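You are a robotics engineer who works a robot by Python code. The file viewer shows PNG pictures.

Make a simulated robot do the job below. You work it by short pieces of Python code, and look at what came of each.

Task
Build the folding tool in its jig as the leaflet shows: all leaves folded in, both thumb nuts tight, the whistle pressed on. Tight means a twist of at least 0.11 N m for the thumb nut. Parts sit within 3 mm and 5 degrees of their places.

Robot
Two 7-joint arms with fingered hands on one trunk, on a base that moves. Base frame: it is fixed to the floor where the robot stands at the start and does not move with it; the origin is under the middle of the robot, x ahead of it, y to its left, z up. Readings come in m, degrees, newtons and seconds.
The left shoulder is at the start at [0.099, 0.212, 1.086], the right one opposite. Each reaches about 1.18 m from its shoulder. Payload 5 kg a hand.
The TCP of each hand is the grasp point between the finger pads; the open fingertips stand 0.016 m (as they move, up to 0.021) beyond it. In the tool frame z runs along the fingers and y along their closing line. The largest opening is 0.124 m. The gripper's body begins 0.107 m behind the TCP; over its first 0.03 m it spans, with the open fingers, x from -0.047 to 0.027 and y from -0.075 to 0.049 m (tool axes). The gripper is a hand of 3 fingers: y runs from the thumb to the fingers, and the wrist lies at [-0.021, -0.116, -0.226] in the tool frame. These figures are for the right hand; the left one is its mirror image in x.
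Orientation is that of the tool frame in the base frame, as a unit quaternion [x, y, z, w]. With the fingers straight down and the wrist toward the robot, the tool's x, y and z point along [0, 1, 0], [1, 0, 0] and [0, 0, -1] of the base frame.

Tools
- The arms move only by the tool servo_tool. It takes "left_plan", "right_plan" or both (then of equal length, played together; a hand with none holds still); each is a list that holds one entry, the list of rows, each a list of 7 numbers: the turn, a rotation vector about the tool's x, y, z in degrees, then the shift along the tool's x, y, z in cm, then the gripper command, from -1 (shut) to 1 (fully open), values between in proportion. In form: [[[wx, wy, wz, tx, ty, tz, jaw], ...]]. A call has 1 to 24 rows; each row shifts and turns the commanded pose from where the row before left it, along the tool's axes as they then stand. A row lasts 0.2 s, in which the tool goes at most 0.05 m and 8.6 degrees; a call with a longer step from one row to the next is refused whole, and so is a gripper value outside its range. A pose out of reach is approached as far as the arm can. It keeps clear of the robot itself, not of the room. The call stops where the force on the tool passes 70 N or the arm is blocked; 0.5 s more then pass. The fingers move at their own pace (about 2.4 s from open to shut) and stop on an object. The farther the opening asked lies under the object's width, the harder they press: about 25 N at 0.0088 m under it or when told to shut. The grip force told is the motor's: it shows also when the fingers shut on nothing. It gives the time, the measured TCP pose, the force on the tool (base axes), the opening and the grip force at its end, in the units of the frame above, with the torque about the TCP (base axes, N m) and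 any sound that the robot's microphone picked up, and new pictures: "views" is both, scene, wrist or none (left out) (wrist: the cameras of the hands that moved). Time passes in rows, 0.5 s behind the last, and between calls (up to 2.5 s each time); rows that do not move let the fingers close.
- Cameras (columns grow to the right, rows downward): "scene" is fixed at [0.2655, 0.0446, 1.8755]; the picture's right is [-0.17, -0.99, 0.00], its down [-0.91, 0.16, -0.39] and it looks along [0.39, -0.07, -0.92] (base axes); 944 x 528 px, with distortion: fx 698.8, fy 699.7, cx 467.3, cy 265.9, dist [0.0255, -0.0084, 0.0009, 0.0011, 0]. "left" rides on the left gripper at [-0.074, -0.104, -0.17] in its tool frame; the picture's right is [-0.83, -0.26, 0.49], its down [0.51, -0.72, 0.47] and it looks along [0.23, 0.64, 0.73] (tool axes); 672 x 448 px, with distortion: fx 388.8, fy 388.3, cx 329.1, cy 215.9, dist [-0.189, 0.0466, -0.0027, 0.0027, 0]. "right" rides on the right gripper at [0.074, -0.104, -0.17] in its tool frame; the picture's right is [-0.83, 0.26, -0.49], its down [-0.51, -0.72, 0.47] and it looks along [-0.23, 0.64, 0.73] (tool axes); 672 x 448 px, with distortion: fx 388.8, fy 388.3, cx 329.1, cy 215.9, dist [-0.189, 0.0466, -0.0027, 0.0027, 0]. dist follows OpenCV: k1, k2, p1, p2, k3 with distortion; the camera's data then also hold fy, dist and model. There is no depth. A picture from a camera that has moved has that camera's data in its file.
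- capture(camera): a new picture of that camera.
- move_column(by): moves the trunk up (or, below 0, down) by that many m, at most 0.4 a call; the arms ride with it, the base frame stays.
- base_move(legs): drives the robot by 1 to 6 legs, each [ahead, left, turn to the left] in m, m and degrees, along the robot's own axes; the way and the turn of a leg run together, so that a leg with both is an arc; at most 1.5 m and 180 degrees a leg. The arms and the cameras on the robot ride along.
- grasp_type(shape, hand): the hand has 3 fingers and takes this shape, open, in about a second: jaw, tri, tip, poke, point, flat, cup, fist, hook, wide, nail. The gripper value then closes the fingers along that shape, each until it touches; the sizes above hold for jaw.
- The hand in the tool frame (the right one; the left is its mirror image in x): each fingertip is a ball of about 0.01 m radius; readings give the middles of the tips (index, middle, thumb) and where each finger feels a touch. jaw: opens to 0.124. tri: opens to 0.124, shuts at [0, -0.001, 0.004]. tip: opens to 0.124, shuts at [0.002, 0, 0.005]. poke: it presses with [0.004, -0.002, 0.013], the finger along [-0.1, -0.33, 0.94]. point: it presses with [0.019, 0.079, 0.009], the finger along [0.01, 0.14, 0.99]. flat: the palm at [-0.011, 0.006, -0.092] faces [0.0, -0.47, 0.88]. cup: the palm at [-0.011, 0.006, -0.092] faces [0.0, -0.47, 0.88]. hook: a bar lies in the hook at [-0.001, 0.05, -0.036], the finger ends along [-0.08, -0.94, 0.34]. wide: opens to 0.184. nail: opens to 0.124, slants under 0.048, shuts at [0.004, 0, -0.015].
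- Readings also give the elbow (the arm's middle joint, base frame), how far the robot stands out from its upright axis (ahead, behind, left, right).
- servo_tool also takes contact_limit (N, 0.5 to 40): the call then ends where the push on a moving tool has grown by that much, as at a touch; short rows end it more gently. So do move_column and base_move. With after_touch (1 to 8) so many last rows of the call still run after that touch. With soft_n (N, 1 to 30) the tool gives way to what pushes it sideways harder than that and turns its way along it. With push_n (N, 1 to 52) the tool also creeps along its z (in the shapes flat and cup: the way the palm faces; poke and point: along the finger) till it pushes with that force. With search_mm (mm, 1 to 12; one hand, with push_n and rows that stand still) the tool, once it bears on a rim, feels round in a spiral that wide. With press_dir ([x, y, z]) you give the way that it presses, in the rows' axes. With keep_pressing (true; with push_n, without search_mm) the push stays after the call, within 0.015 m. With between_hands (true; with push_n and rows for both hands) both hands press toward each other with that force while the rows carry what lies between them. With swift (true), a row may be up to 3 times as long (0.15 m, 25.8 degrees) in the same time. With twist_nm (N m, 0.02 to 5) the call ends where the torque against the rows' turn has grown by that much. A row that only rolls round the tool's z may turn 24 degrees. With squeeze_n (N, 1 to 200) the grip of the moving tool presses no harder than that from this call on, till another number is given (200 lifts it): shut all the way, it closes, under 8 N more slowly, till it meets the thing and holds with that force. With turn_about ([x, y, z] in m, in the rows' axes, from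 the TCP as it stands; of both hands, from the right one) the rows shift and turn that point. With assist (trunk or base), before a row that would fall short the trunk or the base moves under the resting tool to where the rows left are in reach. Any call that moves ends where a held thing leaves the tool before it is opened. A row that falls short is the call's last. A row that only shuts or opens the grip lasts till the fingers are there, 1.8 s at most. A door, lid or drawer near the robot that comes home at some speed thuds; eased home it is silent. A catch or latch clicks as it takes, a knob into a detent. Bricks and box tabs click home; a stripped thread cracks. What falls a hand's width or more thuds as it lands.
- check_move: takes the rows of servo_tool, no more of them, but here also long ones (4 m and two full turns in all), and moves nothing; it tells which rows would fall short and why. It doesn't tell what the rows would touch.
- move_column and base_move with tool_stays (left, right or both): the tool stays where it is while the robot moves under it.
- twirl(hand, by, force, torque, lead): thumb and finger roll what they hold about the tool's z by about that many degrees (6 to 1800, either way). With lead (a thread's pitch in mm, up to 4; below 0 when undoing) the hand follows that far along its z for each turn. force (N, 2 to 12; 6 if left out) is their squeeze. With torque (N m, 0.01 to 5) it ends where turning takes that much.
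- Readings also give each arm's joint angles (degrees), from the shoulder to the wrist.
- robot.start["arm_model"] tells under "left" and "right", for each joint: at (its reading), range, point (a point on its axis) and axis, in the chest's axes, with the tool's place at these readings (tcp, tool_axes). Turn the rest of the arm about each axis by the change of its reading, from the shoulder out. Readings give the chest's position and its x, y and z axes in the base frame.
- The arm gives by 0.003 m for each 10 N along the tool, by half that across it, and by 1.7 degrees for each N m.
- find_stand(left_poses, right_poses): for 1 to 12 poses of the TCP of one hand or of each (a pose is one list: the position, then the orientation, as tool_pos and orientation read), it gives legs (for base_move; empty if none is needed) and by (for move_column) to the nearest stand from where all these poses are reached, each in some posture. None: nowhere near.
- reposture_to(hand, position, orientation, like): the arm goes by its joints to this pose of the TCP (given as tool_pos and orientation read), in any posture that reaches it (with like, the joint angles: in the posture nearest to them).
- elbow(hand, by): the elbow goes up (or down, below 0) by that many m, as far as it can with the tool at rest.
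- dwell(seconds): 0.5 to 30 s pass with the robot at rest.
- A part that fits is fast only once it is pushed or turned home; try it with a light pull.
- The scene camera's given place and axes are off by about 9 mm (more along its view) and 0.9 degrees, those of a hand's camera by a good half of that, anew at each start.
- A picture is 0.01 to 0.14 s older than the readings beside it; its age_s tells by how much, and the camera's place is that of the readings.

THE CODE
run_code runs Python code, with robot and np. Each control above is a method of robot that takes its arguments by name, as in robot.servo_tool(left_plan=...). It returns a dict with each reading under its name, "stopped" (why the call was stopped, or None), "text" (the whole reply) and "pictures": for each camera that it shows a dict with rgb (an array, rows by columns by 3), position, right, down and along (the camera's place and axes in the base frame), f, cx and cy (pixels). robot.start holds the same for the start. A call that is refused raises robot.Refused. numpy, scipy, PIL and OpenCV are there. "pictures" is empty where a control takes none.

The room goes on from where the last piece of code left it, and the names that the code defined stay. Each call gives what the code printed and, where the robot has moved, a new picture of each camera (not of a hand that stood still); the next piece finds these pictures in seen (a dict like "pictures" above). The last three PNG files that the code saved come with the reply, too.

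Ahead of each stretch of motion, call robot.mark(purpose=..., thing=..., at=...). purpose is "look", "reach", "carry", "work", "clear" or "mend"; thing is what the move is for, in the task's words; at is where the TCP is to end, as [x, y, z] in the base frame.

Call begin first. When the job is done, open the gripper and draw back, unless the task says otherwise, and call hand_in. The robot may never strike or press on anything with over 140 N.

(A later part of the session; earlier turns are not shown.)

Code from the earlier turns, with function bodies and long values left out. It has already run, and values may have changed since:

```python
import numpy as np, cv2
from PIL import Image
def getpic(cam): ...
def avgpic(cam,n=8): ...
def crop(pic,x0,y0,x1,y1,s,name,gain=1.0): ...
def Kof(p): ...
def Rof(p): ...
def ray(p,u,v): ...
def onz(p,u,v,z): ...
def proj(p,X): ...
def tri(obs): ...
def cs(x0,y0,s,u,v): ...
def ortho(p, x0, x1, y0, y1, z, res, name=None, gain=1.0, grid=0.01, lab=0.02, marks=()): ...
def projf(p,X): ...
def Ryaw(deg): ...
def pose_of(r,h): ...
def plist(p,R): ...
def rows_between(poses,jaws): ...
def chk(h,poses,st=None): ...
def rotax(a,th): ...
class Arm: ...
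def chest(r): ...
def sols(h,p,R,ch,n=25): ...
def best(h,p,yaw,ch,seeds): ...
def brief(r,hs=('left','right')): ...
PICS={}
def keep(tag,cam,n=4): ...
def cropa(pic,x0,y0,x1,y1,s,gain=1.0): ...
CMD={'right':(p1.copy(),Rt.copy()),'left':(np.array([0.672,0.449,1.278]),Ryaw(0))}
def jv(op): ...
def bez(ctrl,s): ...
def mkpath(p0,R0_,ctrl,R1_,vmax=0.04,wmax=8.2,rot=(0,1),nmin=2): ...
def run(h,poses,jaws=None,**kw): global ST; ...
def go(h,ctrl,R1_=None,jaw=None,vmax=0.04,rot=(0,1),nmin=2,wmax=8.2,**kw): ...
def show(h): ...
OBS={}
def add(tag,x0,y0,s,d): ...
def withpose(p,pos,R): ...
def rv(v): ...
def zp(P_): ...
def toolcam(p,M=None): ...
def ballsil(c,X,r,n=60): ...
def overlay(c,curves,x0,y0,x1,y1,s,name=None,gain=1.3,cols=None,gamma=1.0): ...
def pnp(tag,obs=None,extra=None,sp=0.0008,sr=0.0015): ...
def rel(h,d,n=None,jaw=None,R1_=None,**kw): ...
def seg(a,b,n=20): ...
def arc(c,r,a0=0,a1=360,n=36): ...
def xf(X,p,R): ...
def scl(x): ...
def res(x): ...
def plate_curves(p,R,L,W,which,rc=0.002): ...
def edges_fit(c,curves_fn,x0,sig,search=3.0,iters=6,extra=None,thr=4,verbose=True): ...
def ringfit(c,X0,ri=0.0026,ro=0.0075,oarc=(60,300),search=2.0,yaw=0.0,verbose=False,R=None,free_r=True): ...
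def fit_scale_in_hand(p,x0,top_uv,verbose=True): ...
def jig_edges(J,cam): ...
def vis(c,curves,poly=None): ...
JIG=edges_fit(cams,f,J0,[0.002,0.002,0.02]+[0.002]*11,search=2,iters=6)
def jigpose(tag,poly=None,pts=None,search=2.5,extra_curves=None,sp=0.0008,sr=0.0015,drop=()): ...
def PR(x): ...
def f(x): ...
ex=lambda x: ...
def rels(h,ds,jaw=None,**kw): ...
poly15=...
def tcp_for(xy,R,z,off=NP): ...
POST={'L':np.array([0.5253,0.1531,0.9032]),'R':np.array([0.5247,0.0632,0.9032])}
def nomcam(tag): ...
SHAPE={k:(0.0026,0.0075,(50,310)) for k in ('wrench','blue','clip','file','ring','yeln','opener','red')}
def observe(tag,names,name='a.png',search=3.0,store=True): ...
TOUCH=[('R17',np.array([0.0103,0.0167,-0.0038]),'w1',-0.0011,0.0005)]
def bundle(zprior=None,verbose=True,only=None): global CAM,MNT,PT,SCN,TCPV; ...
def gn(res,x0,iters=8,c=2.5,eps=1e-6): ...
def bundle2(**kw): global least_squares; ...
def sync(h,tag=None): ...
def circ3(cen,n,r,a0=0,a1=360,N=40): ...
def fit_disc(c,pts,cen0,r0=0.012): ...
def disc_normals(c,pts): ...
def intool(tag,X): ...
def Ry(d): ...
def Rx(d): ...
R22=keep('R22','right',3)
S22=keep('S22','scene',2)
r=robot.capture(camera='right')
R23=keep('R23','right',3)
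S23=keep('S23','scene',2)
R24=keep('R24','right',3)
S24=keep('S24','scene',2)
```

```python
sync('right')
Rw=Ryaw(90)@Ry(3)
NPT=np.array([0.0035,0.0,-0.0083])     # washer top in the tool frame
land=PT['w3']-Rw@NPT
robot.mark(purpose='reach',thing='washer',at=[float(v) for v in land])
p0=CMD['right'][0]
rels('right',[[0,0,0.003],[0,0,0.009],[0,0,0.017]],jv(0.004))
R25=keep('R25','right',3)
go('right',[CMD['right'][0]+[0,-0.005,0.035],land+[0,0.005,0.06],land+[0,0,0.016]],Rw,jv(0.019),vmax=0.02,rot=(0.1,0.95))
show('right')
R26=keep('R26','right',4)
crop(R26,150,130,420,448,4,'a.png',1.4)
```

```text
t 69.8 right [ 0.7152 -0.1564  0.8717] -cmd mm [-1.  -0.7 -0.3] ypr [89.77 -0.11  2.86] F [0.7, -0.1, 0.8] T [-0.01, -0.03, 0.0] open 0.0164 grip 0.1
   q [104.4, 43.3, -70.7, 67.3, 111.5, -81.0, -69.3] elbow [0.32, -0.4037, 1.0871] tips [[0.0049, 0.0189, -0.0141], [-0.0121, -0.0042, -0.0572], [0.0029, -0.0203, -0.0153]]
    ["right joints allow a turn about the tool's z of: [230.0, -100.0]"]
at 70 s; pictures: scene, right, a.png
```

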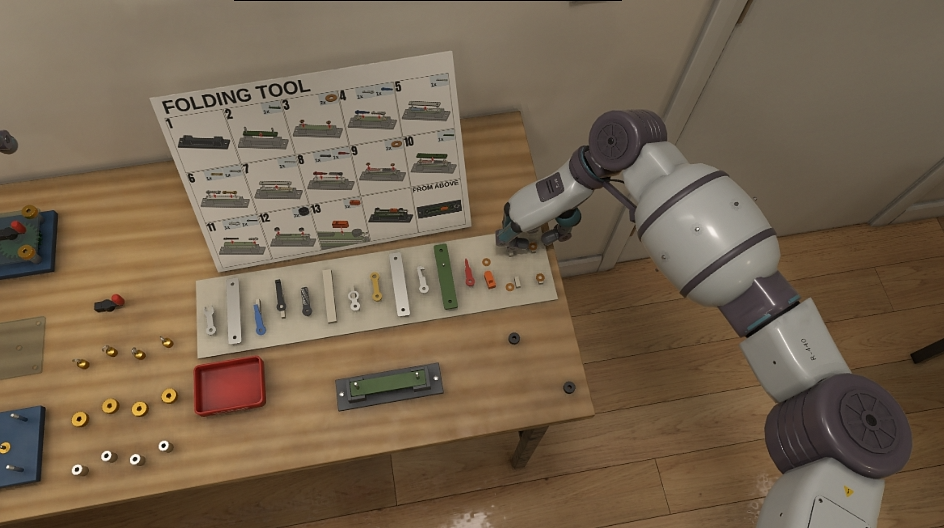

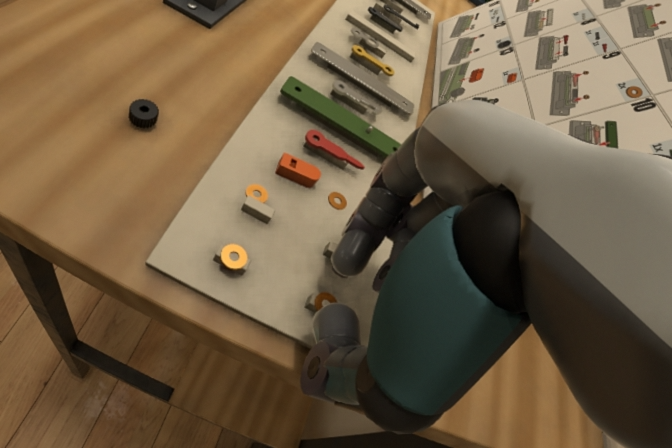

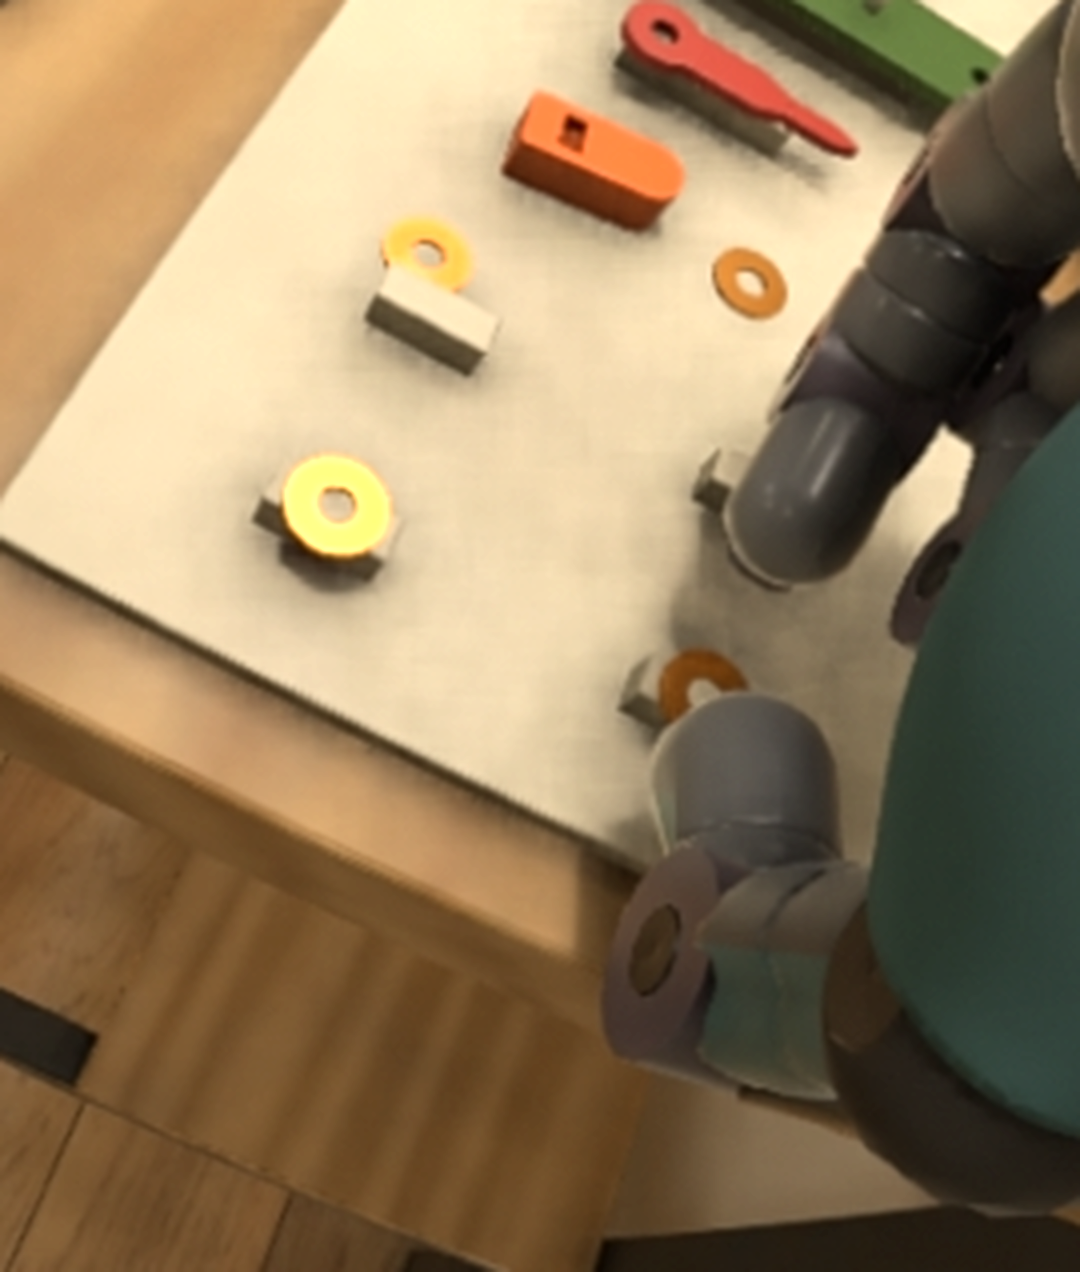

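```python
SHAPE['w1b']=SHAPE['w1'];PT['w1b']=onz(nomcam('R26'),*cs(150,130,4,750,283),0.8561)
observe('R26',['w4','red','topn','l2n','w1b'],name='a.png',search=3)
observe('R25',['w2','red','topn','topf','opener','l2n','yeln'],name=None,search=3.5)
SHAPE['w1b']=(0.0026,0.007,(30,200))
observe('R25',['w1b'],name=None);SHAPE['w1b']=SHAPE['w1']
c=nomcam('R26');X0=onz(c,*cs(150,130,4,704,694),0.8645)
def f(x): return [arc([x[0],x[1],0.8645],0.007,40,200,30),arc([x[0],x[1],0.8645],0.0026,50,170,10)]
x=edges_fit(c,f,X0[:2],[0.003,0.003],search=2.5);OBS[('R26','w3')]=tuple(projf(c,[x[0],x[1],0.8645])[0])
OBS[('R26','mNR')]=(146.5,262.5)
TOUCH.append(('R21',np.array([0.0049,0.0178,-0.0052]),'w2',-0.001,0.0006));TOUCH.append(('R21',np.array([-0.0031,-0.0126,-0.0061]),'w2',-0.001,0.0006))
bundle2(only=['w1b','w2','w3','w4','red','topn','mNR','mFR','l2n'])
print('w3 in tool',intool('R26',PT['w3']))
Image.fromarray(np.hstack([overlay(CAM['R26'],f(x),300,275,350,325,12),overlay(CAM['R26'],[seg([0.62,-0.1772,z],[0.68,-0.1772,z],30) for z in (0.8551,0.8521)],140,250,200,300,12)])).save('b.png')
```

```text
w4 [0.32 0.31 0.  ] r 2.68 7.06
red [ 0.34 -0.57  0.  ] r 2.51 7.45
topn [ 0.3  -0.35  0.  ] r 2.43 7.0
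l2n [-0.05 -0.12  0.  ] r 2.45 7.0
w1b [-0.11 -0.1   0.  ] r 2.38 7.21
w2 [-1.06 -0.15  0.  ] r 2.54 7.07
red [-0.88 -0.24  0.  ] r 2.73 7.52
topn [-0.84 -0.18  0.  ] r 2.82 7.0
topf [-0.98 -0.28  0.  ] r 2.69 7.0
opener [-0.77 -0.04  0.  ] r 2.61 7.54
l2n [-0.73  0.06  0.  ] r 2.78 7.0
yeln [-0.67  0.37  0.  ] r 2.52 7.49
w1b [-1.29 -0.21  0.  ] r 2.56 7.14
edge rms px 0.16 med 0.11 n 40 used 40
cost 89.0926268353525 mounts [[-0.7983  4.5758  0.9198  0.2003  0.3072 -0.0986]
 [-1.7235 -2.2275  3.5912  0.0435  0.3183  0.0488]
 [-4.9829 -0.1865 33.2827  0.0408  0.6372  0.0659]]
L0 [-0.15 -0.12 -0.23 -0.02  0.   -0.03] [0.7875 0.3394 1.1792]
R16 [-0.16  0.22  0.1   0.06 -0.04 -0.02] [ 0.7241 -0.0777  0.8774]
R17 [-0.35  0.09  0.07  0.07 -0.02 -0.1 ] [ 0.7229 -0.0765  0.8507]
R18 [-0.78 -0.29 -0.61  0.05  0.01 -0.07] [ 0.7241 -0.0768  0.8494]
R19 [-0.82  0.3  -0.08  0.02  0.   -0.04] [ 0.7237 -0.0756  0.8633]
R2 [ 0.17 -0.26  0.71 -0.02 -0.06  0.07] [ 0.6102 -0.2673  1.1946]
R20 [ 0.06 -0.26  0.52  0.02  0.    0.04] [ 0.7125 -0.0789  0.8588]
R21 [ 0.35 -0.26  0.61 -0.01  0.    0.04] [ 0.7141 -0.0786  0.8493]
R25 [ 1.04  0.23  0.01 -0.09 -0.02  0.06] [ 0.7131 -0.0791  0.8688]
R26 [-0.14  0.06 -0.07  0.01 -0.02 -0.04] [ 0.7151 -0.1563  0.8716]
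R3 [ 0.34  0.17  0.11  0.01 -0.01  0.14] [0.5802 0.0496 1.0202]
R4 [-0.52  0.87 -0.6   0.03  0.03  0.03] [0.69   0.1954 0.8853]
R5 [ 0.36 -0.27 -0.24 -0.02  0.02  0.03] [0.6897 0.1839 0.9067]
R6 [-0.41 -0.11  0.12 -0.09 -0.04 -0.02] [0.6913 0.1796 0.8855]
R7 [ 0.89  0.12  0.04 -0.01 -0.02 -0.03] [0.6914 0.1819 0.875 ]
R8 [ 0.15 -0.62 -0.16 -0.03 -0.04  0.  ] [0.6916 0.1818 0.8995]
R9 [ 0.05  0.17 -0.31  0.03  0.1  -0.  ] [0.6427 0.1468 0.905 ]
l2n [0.6408 0.0698 0.865 ] max res 0.1
mFR [ 0.7507 -0.1771  0.8556] max res 0.3
mNR [ 0.6205 -0.1775  0.8556] max res 0.1
red [ 0.6698 -0.0429  0.8664] max res 0.2
topn [ 0.6407 -0.0052  0.8673] max res 0.3
w1b [ 0.7024 -0.076   0.8561] max res 0.0
w2 [ 0.6525 -0.1053  0.8561] max res 0.3
w3 [ 0.7133 -0.1558  0.8646] max res 0.2
w4 [ 0.6574 -0.1555  0.8647] max res 0.2
[[1.0, -1.0], [-2.5, 0.8], [0.8, 0.5], [0.7, -0.2], [-0.4, -0.2], [1.6, -0.1], [0.1, -0.1]]
touch mm [np.float64(-0.35), np.float64(0.08), np.float64(-0.1)]
w3 in tool [0.0014 0.0005 0.0071]
at 70 s; pictures: a.png, b.png
```

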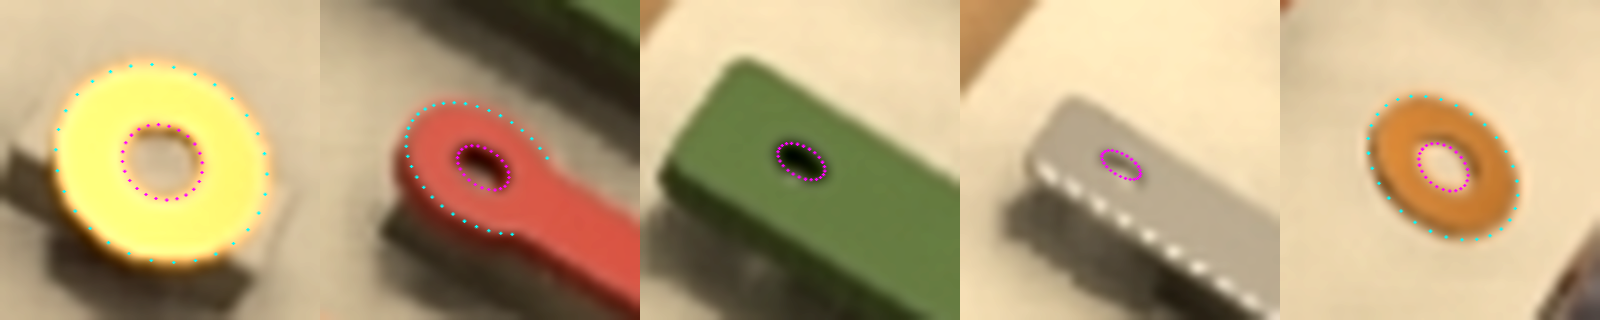

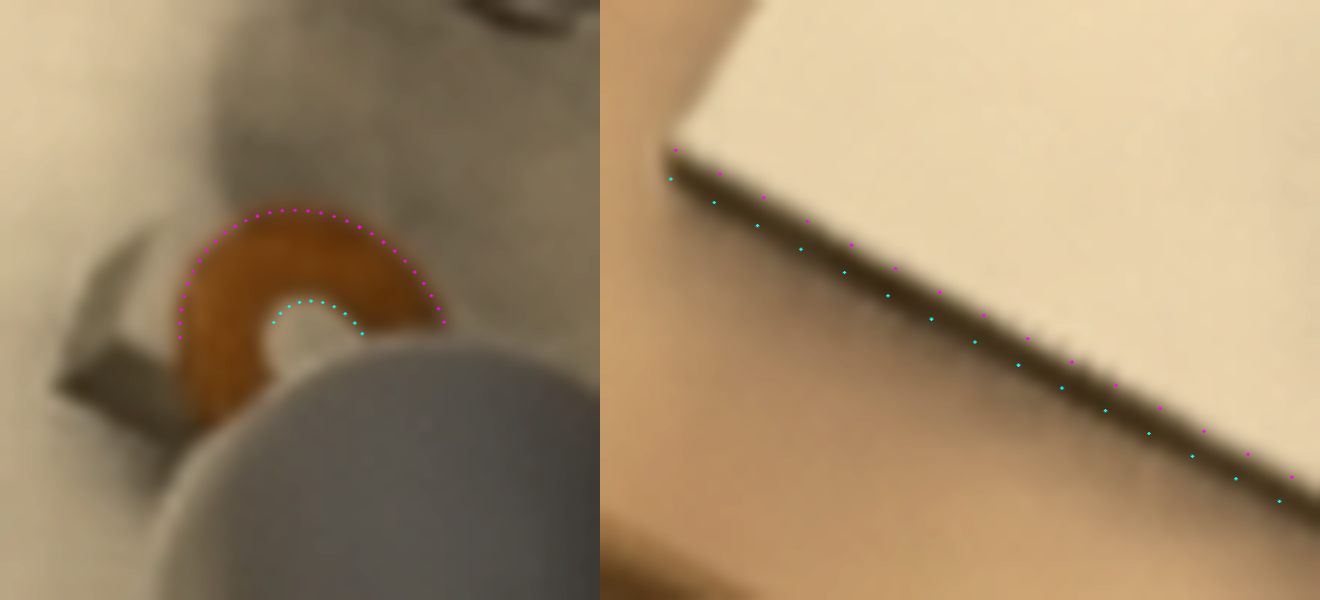

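```python
tp,tR=TCPV['R26'];sync('right','R26')
land=PT['w3']-tR@np.array([0.004,-0.0003,-0.009]);d=land-tp;print(d)
rels('right',[d*[0.5,0.5,0.2],d*[1,1,0.55],d*[1,1,0.87],d],jv(0.017))
rels('right',[[0,0,0]]*3,-1,squeeze_n=5)
show('right')
R27=keep('R27','right',3);S27=keep('S27','scene',2)
observe('R27',['w4','red','topn','l2n','w1b'],name=None,search=3);pnp('R27');print('w3 old place in tool',intool('R27',PT['w3']))
Image.fromarray(np.hstack([cropa(R27,280,240,390,360,8,1.8),cropa(S27,495,215,565,275,16,1.6)])).save('a.png')
```

```text
[ 0.0018  0.0009 -0.0162]
t 72.5 right [ 0.7175 -0.1558  0.8564] -cmd mm [ 0.6 -0.3  0.9] ypr [89.77 -0.11  2.86] F [-0.5, 0.9, 1.1] T [0.03, -0.01, -0.02] open 0.0043 grip 4.8
   q [103.3, 42.7, -70.6, 66.4, 111.0, -80.3, -70.1] elbow [0.3271, -0.4003, 1.0807] tips [[0.0064, 0.0112, -0.0149], [-0.0118, -0.0048, -0.0672], [0.0037, -0.0141, -0.0166]]
    ['left_mean force: [0.2, -0.11, 0.0]', 'right_mean force: [-0.12, 0.36, 0.75]', 'right_touch: [[0.0033, 0.0049, -0.0079], -, [0.005, -0.008, -0.0069]]', "right joints allow a turn about the tool's z of: [230.0, -100.0]"]
w4 [ 0.28 -0.83  0.  ] r 2.76 7.06
red [ 0.08 -0.56  0.  ] r 2.48 7.47
topn [ 0.07 -0.59  0.  ] r 2.6 7.0
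l2n [-0.02 -3.52  0.  ] r 2.33 7.0
w1b [ 0.18 -0.63  0.  ] r 2.4 7.21
R27 tcp [ 0.7172 -0.1552  0.8565] d [-0.26  0.58  0.06  0.07  0.03 -0.07] res [[0.1, -0.2], [-0.1, 0.3], [-0.2, 0.3], [0.7, -0.9], [-0.1, 0.1]]
w3 old place in tool [ 0.0043 -0.0006 -0.008 ]
at 73 s; pictures: scene, right, a.png
```

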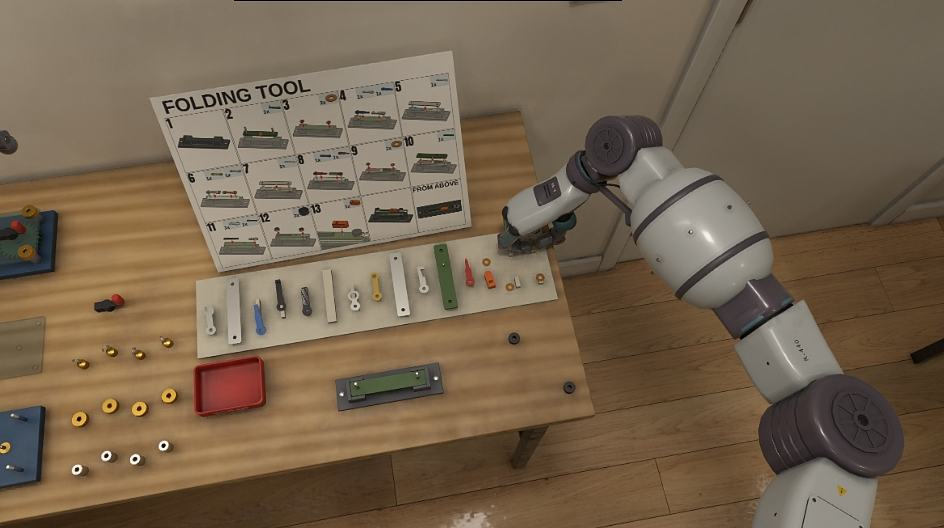

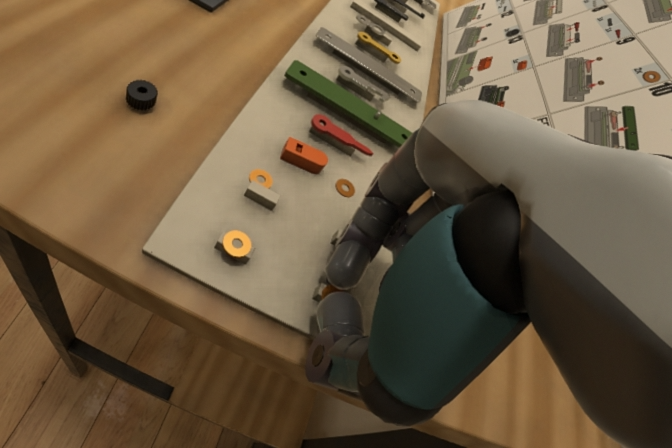

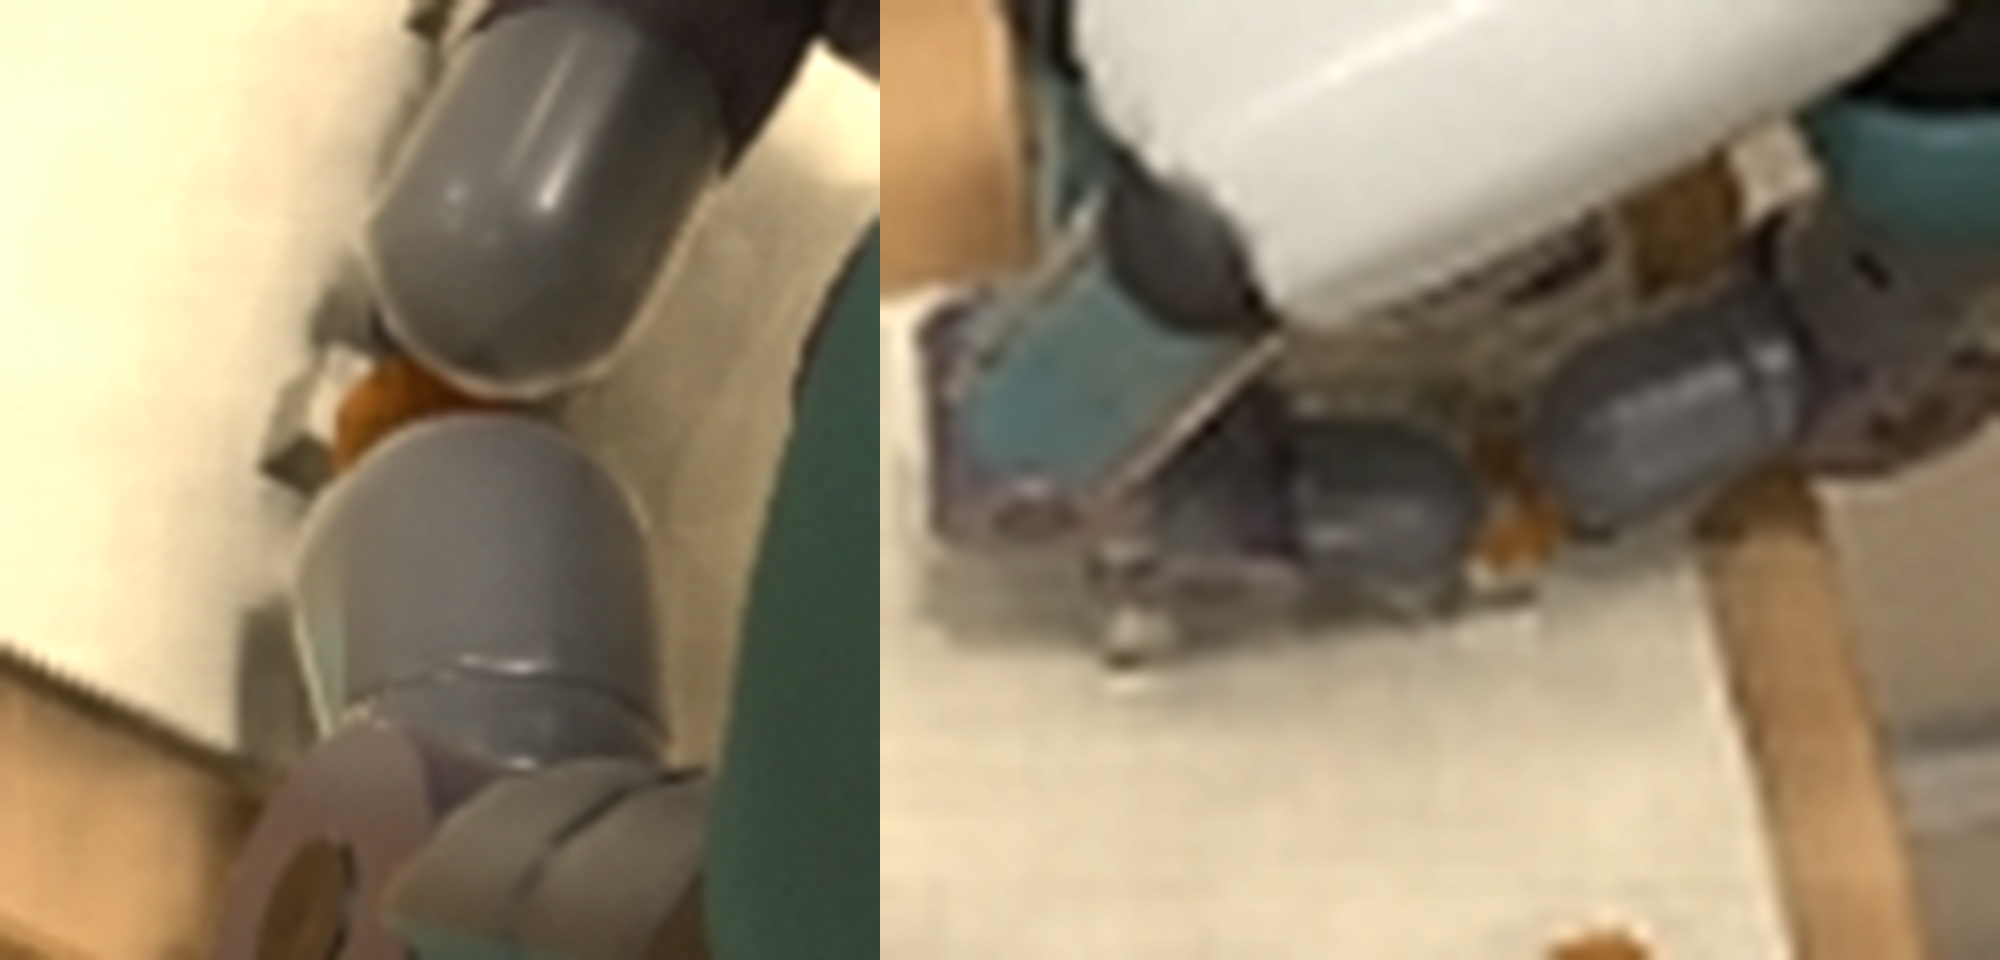

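```python
robot.mark(purpose='carry',thing='washer',at=[0.5253,0.1531,0.895])
rels('right',[[0,0,0.001],[0,0,0.003],[0,0,0.007],[0,0,0.014],[0,0,0.019]])
show('right')
R28=keep('R28','right',4);S28=keep('S28','scene',2)
Image.fromarray(np.hstack([cropa(R28,300,260,370,320,14,2.2),cropa(S28,505,220,565,272,16,1.6)[:840].repeat(1,0)[:832].tolist() and np.pad(cropa(S28,505,220,565,272,16,1.6),((0,8),(0,0),(0,0)))])).save('a.png')
```

```text
t 74.0 right [ 0.7186 -0.1561  0.874 ] -cmd mm [ 1.7 -0.6 -0.5] ypr [89.77 -0.11  2.86] F [-0.8, 0.5, 0.9] T [-0.01, 0.0, -0.01] open 0.0038 grip 5.0
   q [104.3, 42.9, -69.9, 66.7, 111.0, -81.6, -69.2] elbow [0.3278, -0.3991, 1.0868] tips [[0.0059, 0.011, -0.0134], [-0.0119, -0.0036, -0.0679], [0.0037, -0.0141, -0.0166]]
    ['right_touch: [[0.004, 0.0045, -0.007], -, [0.0043, -0.0083, -0.0067]]', "right joints allow a turn about the tool's z of: [230.0, -100.0]"]
at 74 s; pictures: scene, right, a.png
```

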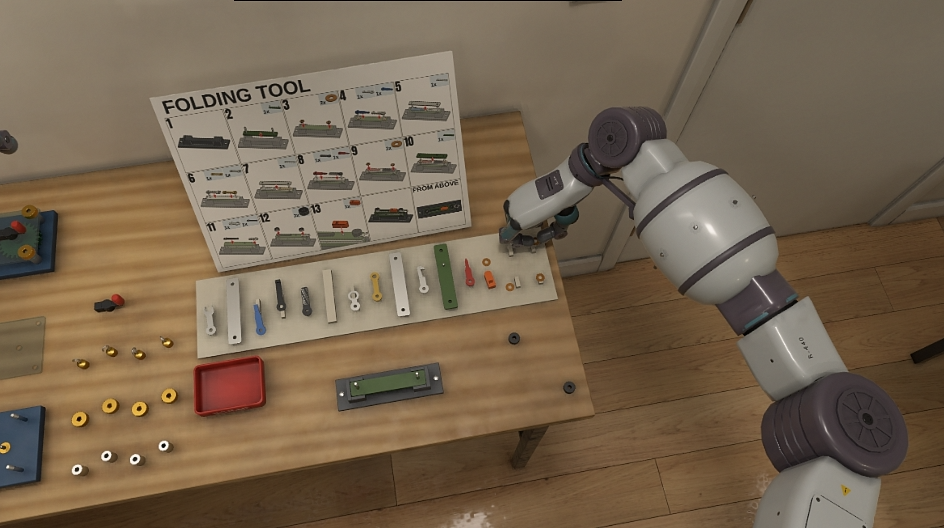

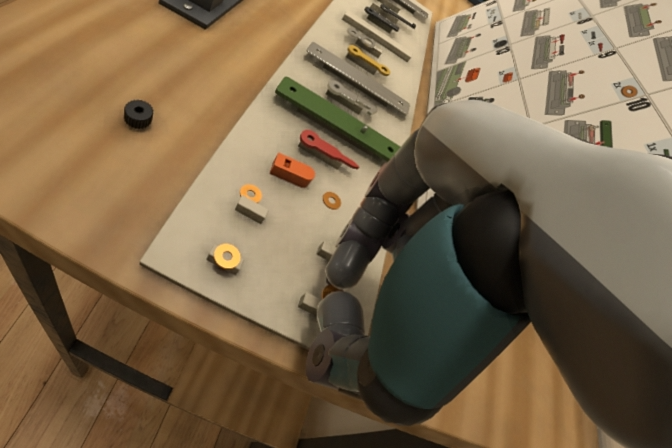

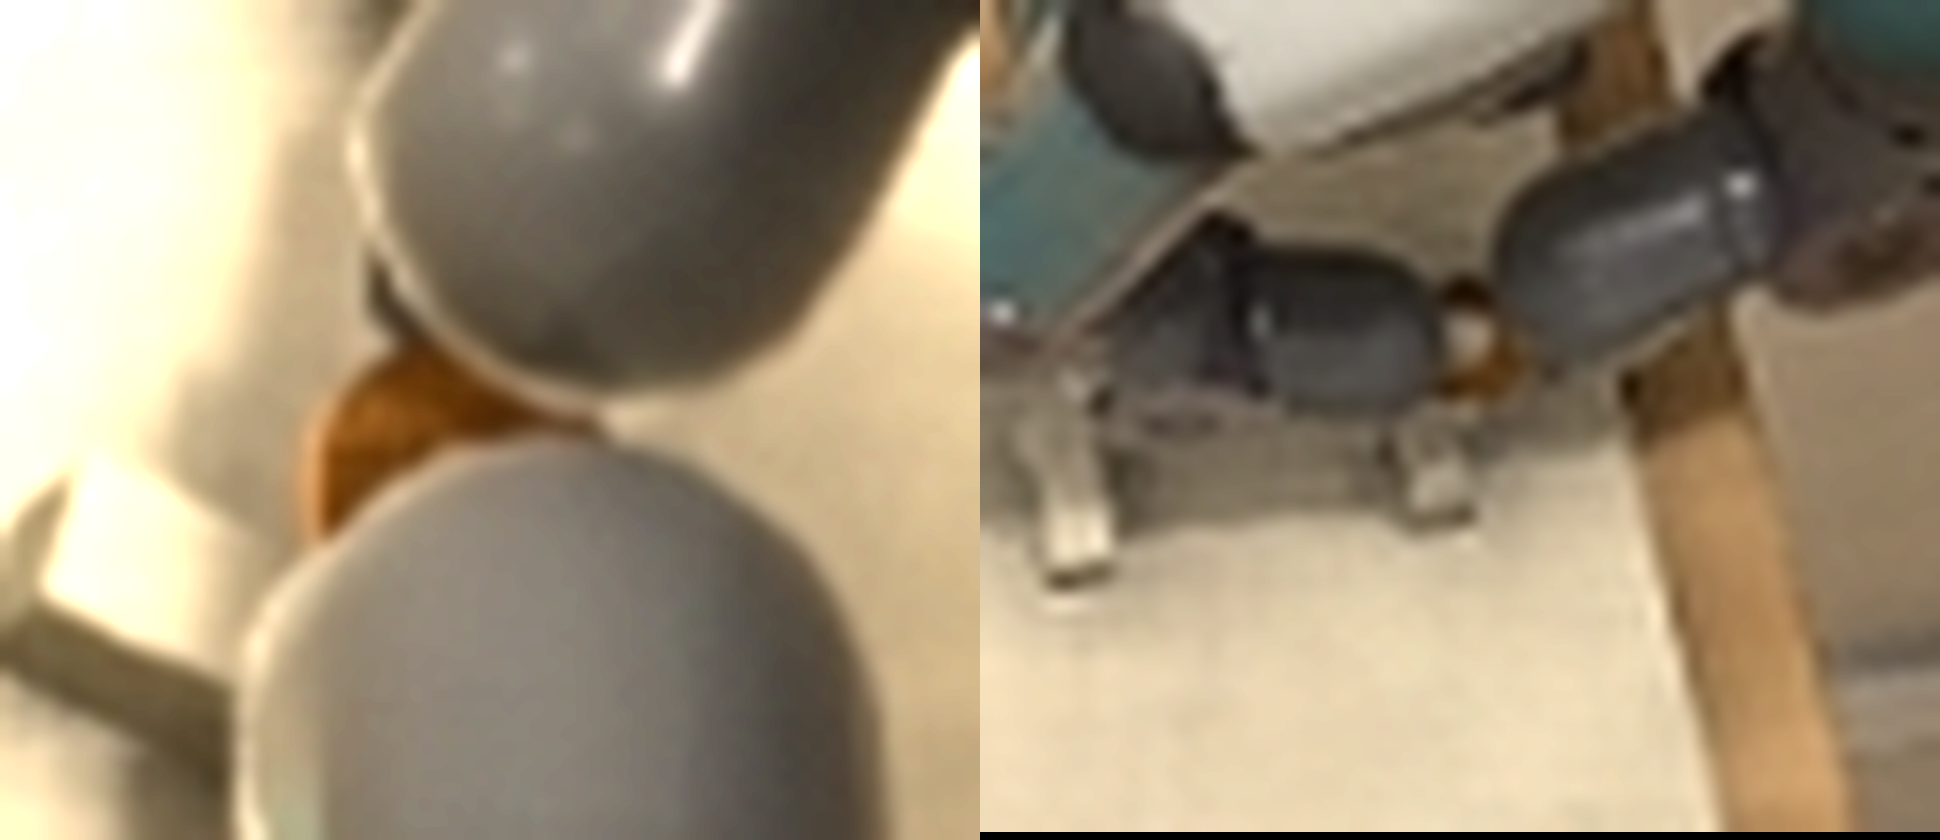

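```python
tags=['R3','R4','R5','R6','R7','R8','S0'];cams=[CAM[t] for t in tags]
J0=JIG+np.array([0.0003,0.0003,0,0,0,0,0,0,-0.001,0,0,0,-0.001,0]);J0[5]=0.8555
masks=[vis(c,jig_edges(J0,c)) for c in cams]
f=lambda J:[[X[m] for X,m in zip(jig_edges(J,c),mk) if m.sum()>1] for c,mk in zip(cams,masks)]
JIG=edges_fit(cams,f,J0,[0.002,0.002,0.02]+[0.002]*11,search=2,iters=6);print(JIG)
jigpose('R15',poly15)
POST['L']=tri([(CAM['R15'],*cs(205,185,5,704,107)),(CAM['S16'],*cs(330,350,10,255,337))])[0]
POST['R']=tri([(CAM['R15'],*cs(205,185,5,522,650)),(CAM['S16'],*cs(330,350,10,870,235))])[0]
print(POST)
c=toolcam(R28)
# in the tool frame, arcs: 0 deg = +x, 90 deg = +y
def f(x): return [arc([x[0],x[1],-0.0078],0.007,5,72,14),arc([x[0],x[1],-0.0078],0.007,118,135,4)]
x=edges_fit(c,f,[0.0042,-0.0017],[0.001,0.001],search=2);print(x)
overlay(c,f(x)+[arc([x[0],x[1],-0.0078],0.0026),arc([x[0],x[1],-0.0078],0.007)],300,260,370,320,14,'a.png',gain=2.2);
WH=np.array([x[0],x[1],-0.0068])
Rw=Ryaw(90)@Ry(3)
hov=POST['L']+[0,0,0.004]-Rw@WH
robot.mark(purpose='carry',thing='washer',at=[float(v) for v in hov-[0,0,0.018]])
sync('right')
go('right',[CMD['right'][0]+[-0.02,0.02,0.05],hov+[0.02,-0.04,0.06],hov+[0,0,0.03],hov],Rw,vmax=0.035)
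show('right')
R29=keep('R29','right',4);S29=keep('S29','scene',3);CAM['S29']=withpose(S29,*SCN)
Image.fromarray(np.hstack([cropa(R29,230,230,400,448,4,1.8),np.pad(cropa(S29,320,345,410,420,10,1.6),((0,122),(0,0),(0,0)))])).save('b.png')
```

```text
edge rms px 0.21 med 0.13 n 913 used 878
[ 0.5255  0.108  -0.0016  0.0807  0.0246  0.8542  0.0619  0.0158  0.8751  0.0566  0.012   0.0362  0.8719  0.0078]
edge rms px 0.18 med 0.08 n 69 used 68
R15 tcp [0.5267 0.0632 0.9289] d [-0.56  0.64 -0.43 -0.07  0.01  0.05]
{'L': array([0.5259, 0.1534, 0.9019]), 'R': array([0.5253, 0.0629, 0.9026])}
edge rms px 0.24 med 0.10 n 18 used 16
[ 0.0042 -0.0019]
t 77.9 right [0.5301 0.1557 0.8994] -cmd mm [0.4 0.4 0.5] ypr [89.77  0.01  2.98] F [-1.0, -0.9, 0.4] T [0.01, -0.01, -0.02] open 0.0038 grip 4.6
   q [105.7, 36.0, -77.2, 105.5, 96.1, -63.5, -24.3] elbow [0.3615, -0.3521, 1.0801] tips [[0.0059, 0.011, -0.0134], [-0.0119, -0.0036, -0.0679], [0.0037, -0.0141, -0.0166]]
    ['right_touch: [[0.0029, 0.0043, -0.006], -, [0.0049, -0.0083, -0.0072]]', "right joints allow a turn about the tool's z of: [180.0, -160.0]"]
at 78 s; pictures: scene, right, a.png, b.png
```

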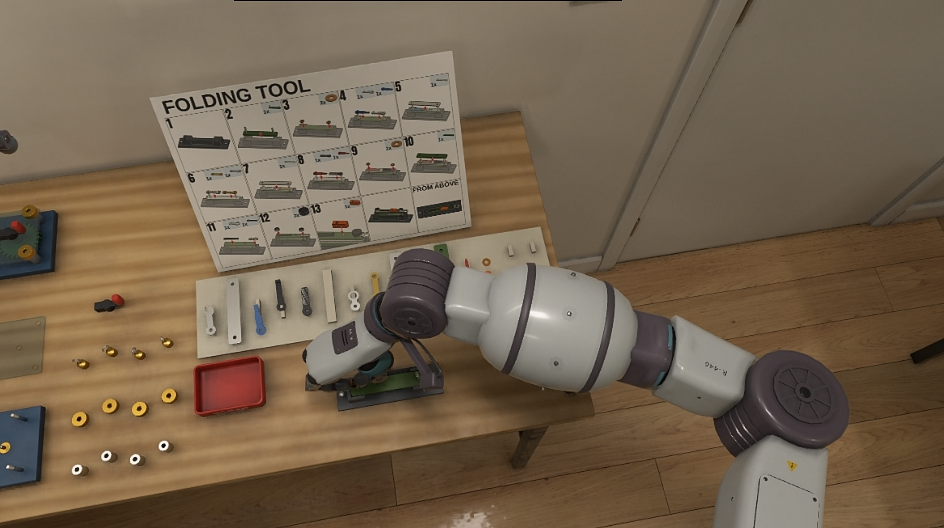

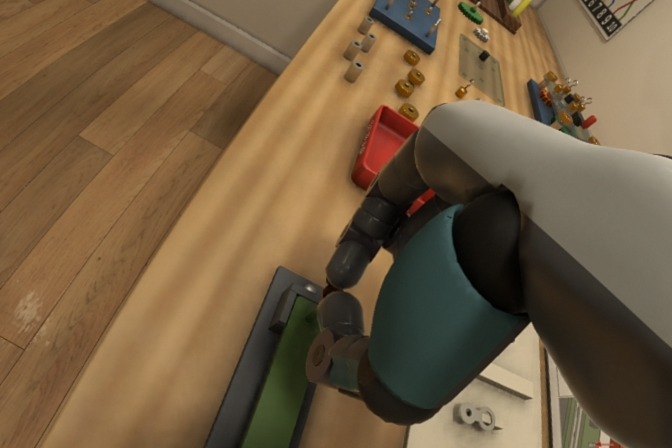

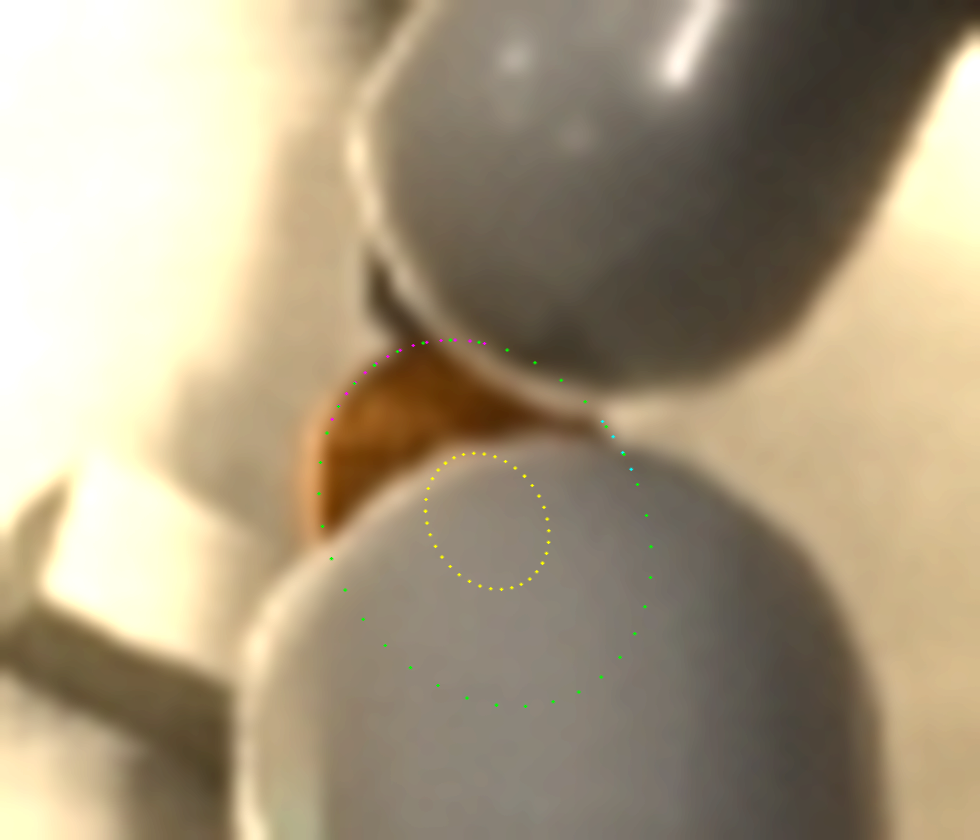

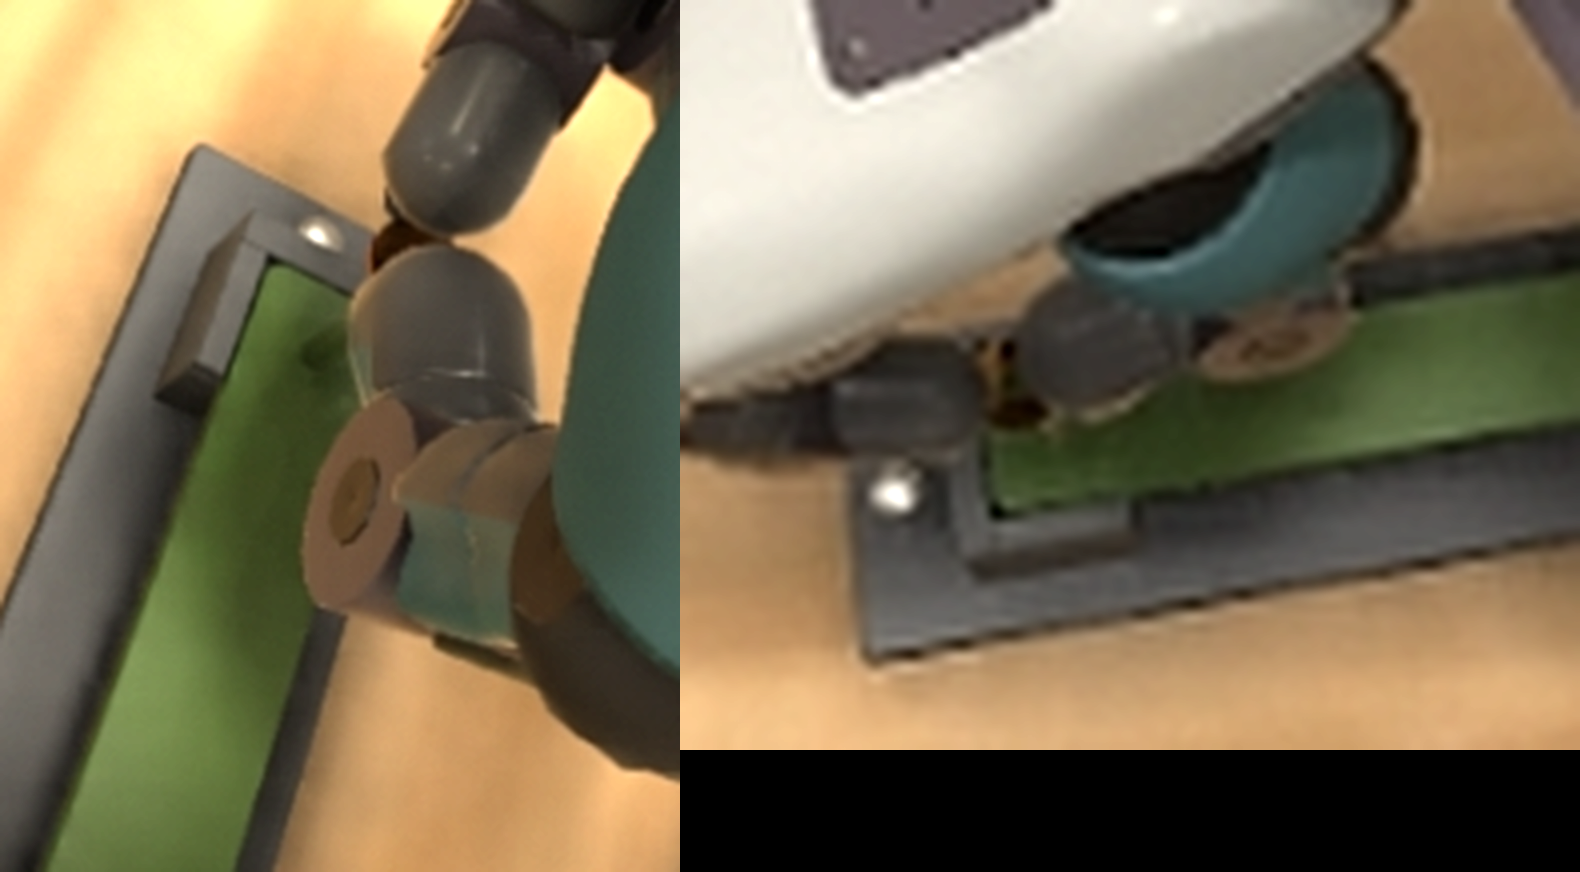

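```python
def jig_edges2(J,cam,scale=True):
    cx,cy,yaw,a,b,zp_,Lo,Wo,zw,zt=J[:10]
    R=rv([0,0,yaw]);o=np.array([cx,cy,0]);E=[];G=0.0362
    cpos=R.T@(np.array(cam['position'])-o)
    def e(p,q,n=None,m=0.0015):
        p=np.array(p,float);q=np.array(q,float);L=np.linalg.norm(q-p);d=(q-p)/L
        E.append(xf(seg(p+d*m,q-d*m,n),o,R))
    for sx in (1,-1):
        z=zp_ if cpos[0]*sx<b else zt
        e([sx*b,-a,z],[sx*b,a,z],60)
        for sy in (1,-1): e([sx*Wo,sy*G,zw],[sx*Wo,sy*Lo,zw],12)
    for sy in (1,-1):
        z=zp_ if cpos[1]*sy<a else zt
        e([-b,sy*a,z],[b,sy*a,z],22)
        e([-Wo,sy*Lo,zw],[Wo,sy*Lo,zw],14)
    return E
def occl(c,X):
    "points hidden behind the jig's block (with the scale on it)"
    R=rv([0,0,JIG2[2]]);o=np.array([JIG2[0],JIG2[1],0]);Xl=(X-o)@R;cl=R.T@(c['position']-o)
    hid=np.zeros(len(X),bool)
    for z in np.linspace(0.858,STACKZ,12):
        t=(z-Xl[:,2])/(cl[2]-Xl[:,2]);q=Xl+t[:,None]*(cl-Xl)
        wx,wy=(0.0175,0.0635) if z<0.8752 else (0.0125,0.0575)
        hid|=(z>Xl[:,2]+0.001)&(np.abs(q[:,0])<wx)&(np.abs(q[:,1])<wy)
    return hid
STACKZ=0.8762
JIG2=np.array([JIG[0],JIG[1],JIG[2],0.080,0.024,0.8551,0.0619,0.0158,0.8751,0.8521])
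HANDPOLY={'right':[[(345,190),(370,145),(415,120),(430,95),(672,95),(672,448),(395,448),(300,395),(296,340),(310,290),(318,255)]]}
HANDPOLY['left']=[[(2*329.1-u,v) for u,v in HANDPOLY['right'][0]]]
tags=['R3','R4','R5','R6','R7','R8','S0','R26','R28'];
observe('R28',['w4','red','topn','w1b'],name=None,search=3);pnp('R28')
cams=[CAM[t] for t in tags]
masks=[[k&~occl(c,X) for k,X in zip(vis(c,jig_edges2(JIG2,c)),jig_edges2(JIG2,c))] for c in cams]
f=lambda J:[[X[m] for X,m in zip(jig_edges2(J,c),mk) if m.sum()>1] for c,mk in zip(cams,masks)]
JIG2=edges_fit(cams,f,JIG2,[0.002,0.002,0.02]+[0.001]*7,search=2,iters=6);print(JIG2)
def jigpose(tag,poly=None,pts=None,search=2.5,extra_curves=None,sp=0.0008,sr=0.0012):
    p=PICS[tag];m=MNT[p['cam']]
    def mk(x):
        tp=p['tp']+x[:3];tR=rv(x[3:])@p['tR'];return withpose(p,tp+tR@m[0],tR@m[1]),tp,tR
    c0=mk(np.zeros(6))[0]
    E=jig_edges2(JIG2,c0);ms=[k&~occl(c0,X) for k,X in zip(vis(c0,E,HANDPOLY[p['cam']]+(poly or [])),E)]
    if extra_curves: E=E+extra_curves;ms=ms+vis(c0,extra_curves,HANDPOLY[p['cam']]+(poly or []))
    E=[X[k] for X,k in zip(E,ms) if k.sum()>1]
    def back(X,x):
        c=mk(x)[0];return ((X-c['position'])@Rof(c))@Rof(c0).T+c0['position']
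    f=lambda x:[back(X,x) for X in E]
    ex=(lambda x:((projf(mk(x)[0],np.array([PT[k] for k in pts]))-np.array(list(pts.values())))/0.2).ravel()) if pts else None
    x=edges_fit(c0,f,np.zeros(6),[sp]*3+[sr]*3,search=search,iters=6,extra=ex)
    CAM[tag],tp,tR=mk(x);TCPV[tag]=(tp,tR)
    print(tag,'tcp',tp,'d',np.round(x*[1000,1000,1000,57.3,57.3,57.3],2))
    return tp,tR,E
jigpose('R15')
print(tri([(CAM['R15'],*cs(205,185,5,704,107)),(CAM['S16'],*cs(330,350,10,255,337))]),tri([(CAM['R15'],*cs(205,185,5,522,650)),(CAM['S16'],*cs(330,350,10,870,235))]))
tp,tR,E=jigpose('R29')
hole=tp+tR@WH;print('hole',hole,'post',POST['L'],'diff',np.round((POST['L']-hole)*1000,2))
post=seg(POST['L']-[0,0,0.026],POST['L'],14)
i1=overlay(CAM['R29'],E+[post,xf(arc([0,0,-0.001],0.007),hole,tR)],255,255,365,375,8,gain=1.5,gamma=0.6,cols=[(0,255,255)]*len(E)+[(255,0,255),(0,255,0)])
i2=overlay(CAM['S29'],[post,xf(arc([0,0,-0.001],0.007),hole,tR),xf(arc([0,0,-0.001],0.0026,n=12),hole,tR)],335,362,375,402,24,gain=1.5,gamma=0.6)
Image.fromarray(np.hstack([i1,i2])).save('a.png')
```

```text
w4 [ 0.41 -0.06  0.  ] r 2.73 7.04
red [ 0.19 -0.11  0.  ] r 2.57 7.46
topn [ 0.17 -0.13  0.  ] r 2.46 7.0
w1b [ 0.35 -0.02  0.  ] r 2.37 7.16
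R28 tcp [ 0.7183 -0.1561  0.874 ] d [-0.35  0.02 -0.    0.01  0.   -0.04] res [[-0.1, -0.0], [0.1, 0.0], [0.1, 0.0], [-0.1, -0.0]]
edge rms px 0.22 med 0.16 n 951 used 920
[0.5255 0.1079 0.0002 0.0804 0.0242 0.8551 0.0619 0.0158 0.8754 0.8512]
edge rms px 0.15 med 0.10 n 138 used 136
R15 tcp [0.5266 0.063  0.9293] d [-0.67  0.42  0.03 -0.04  0.02  0.14]
(array([0.5257, 0.1533, 0.9023]), [0.0003773313597951487, 0.0003773313597952342]) (array([0.5253, 0.0629, 0.9027]), [0.00012219333275822512, 0.00012219333275813565])
edge rms px 0.10 med 0.07 n 73 used 72
R29 tcp [0.5289 0.1565 0.8997] d [-1.21  0.82  0.28  0.01  0.01 -0.01]
hole [0.525  0.1546 0.9067] post [0.5259 0.1534 0.9019] diff [ 0.87 -1.23 -4.74]
at 78 s; pictures: a.png
```

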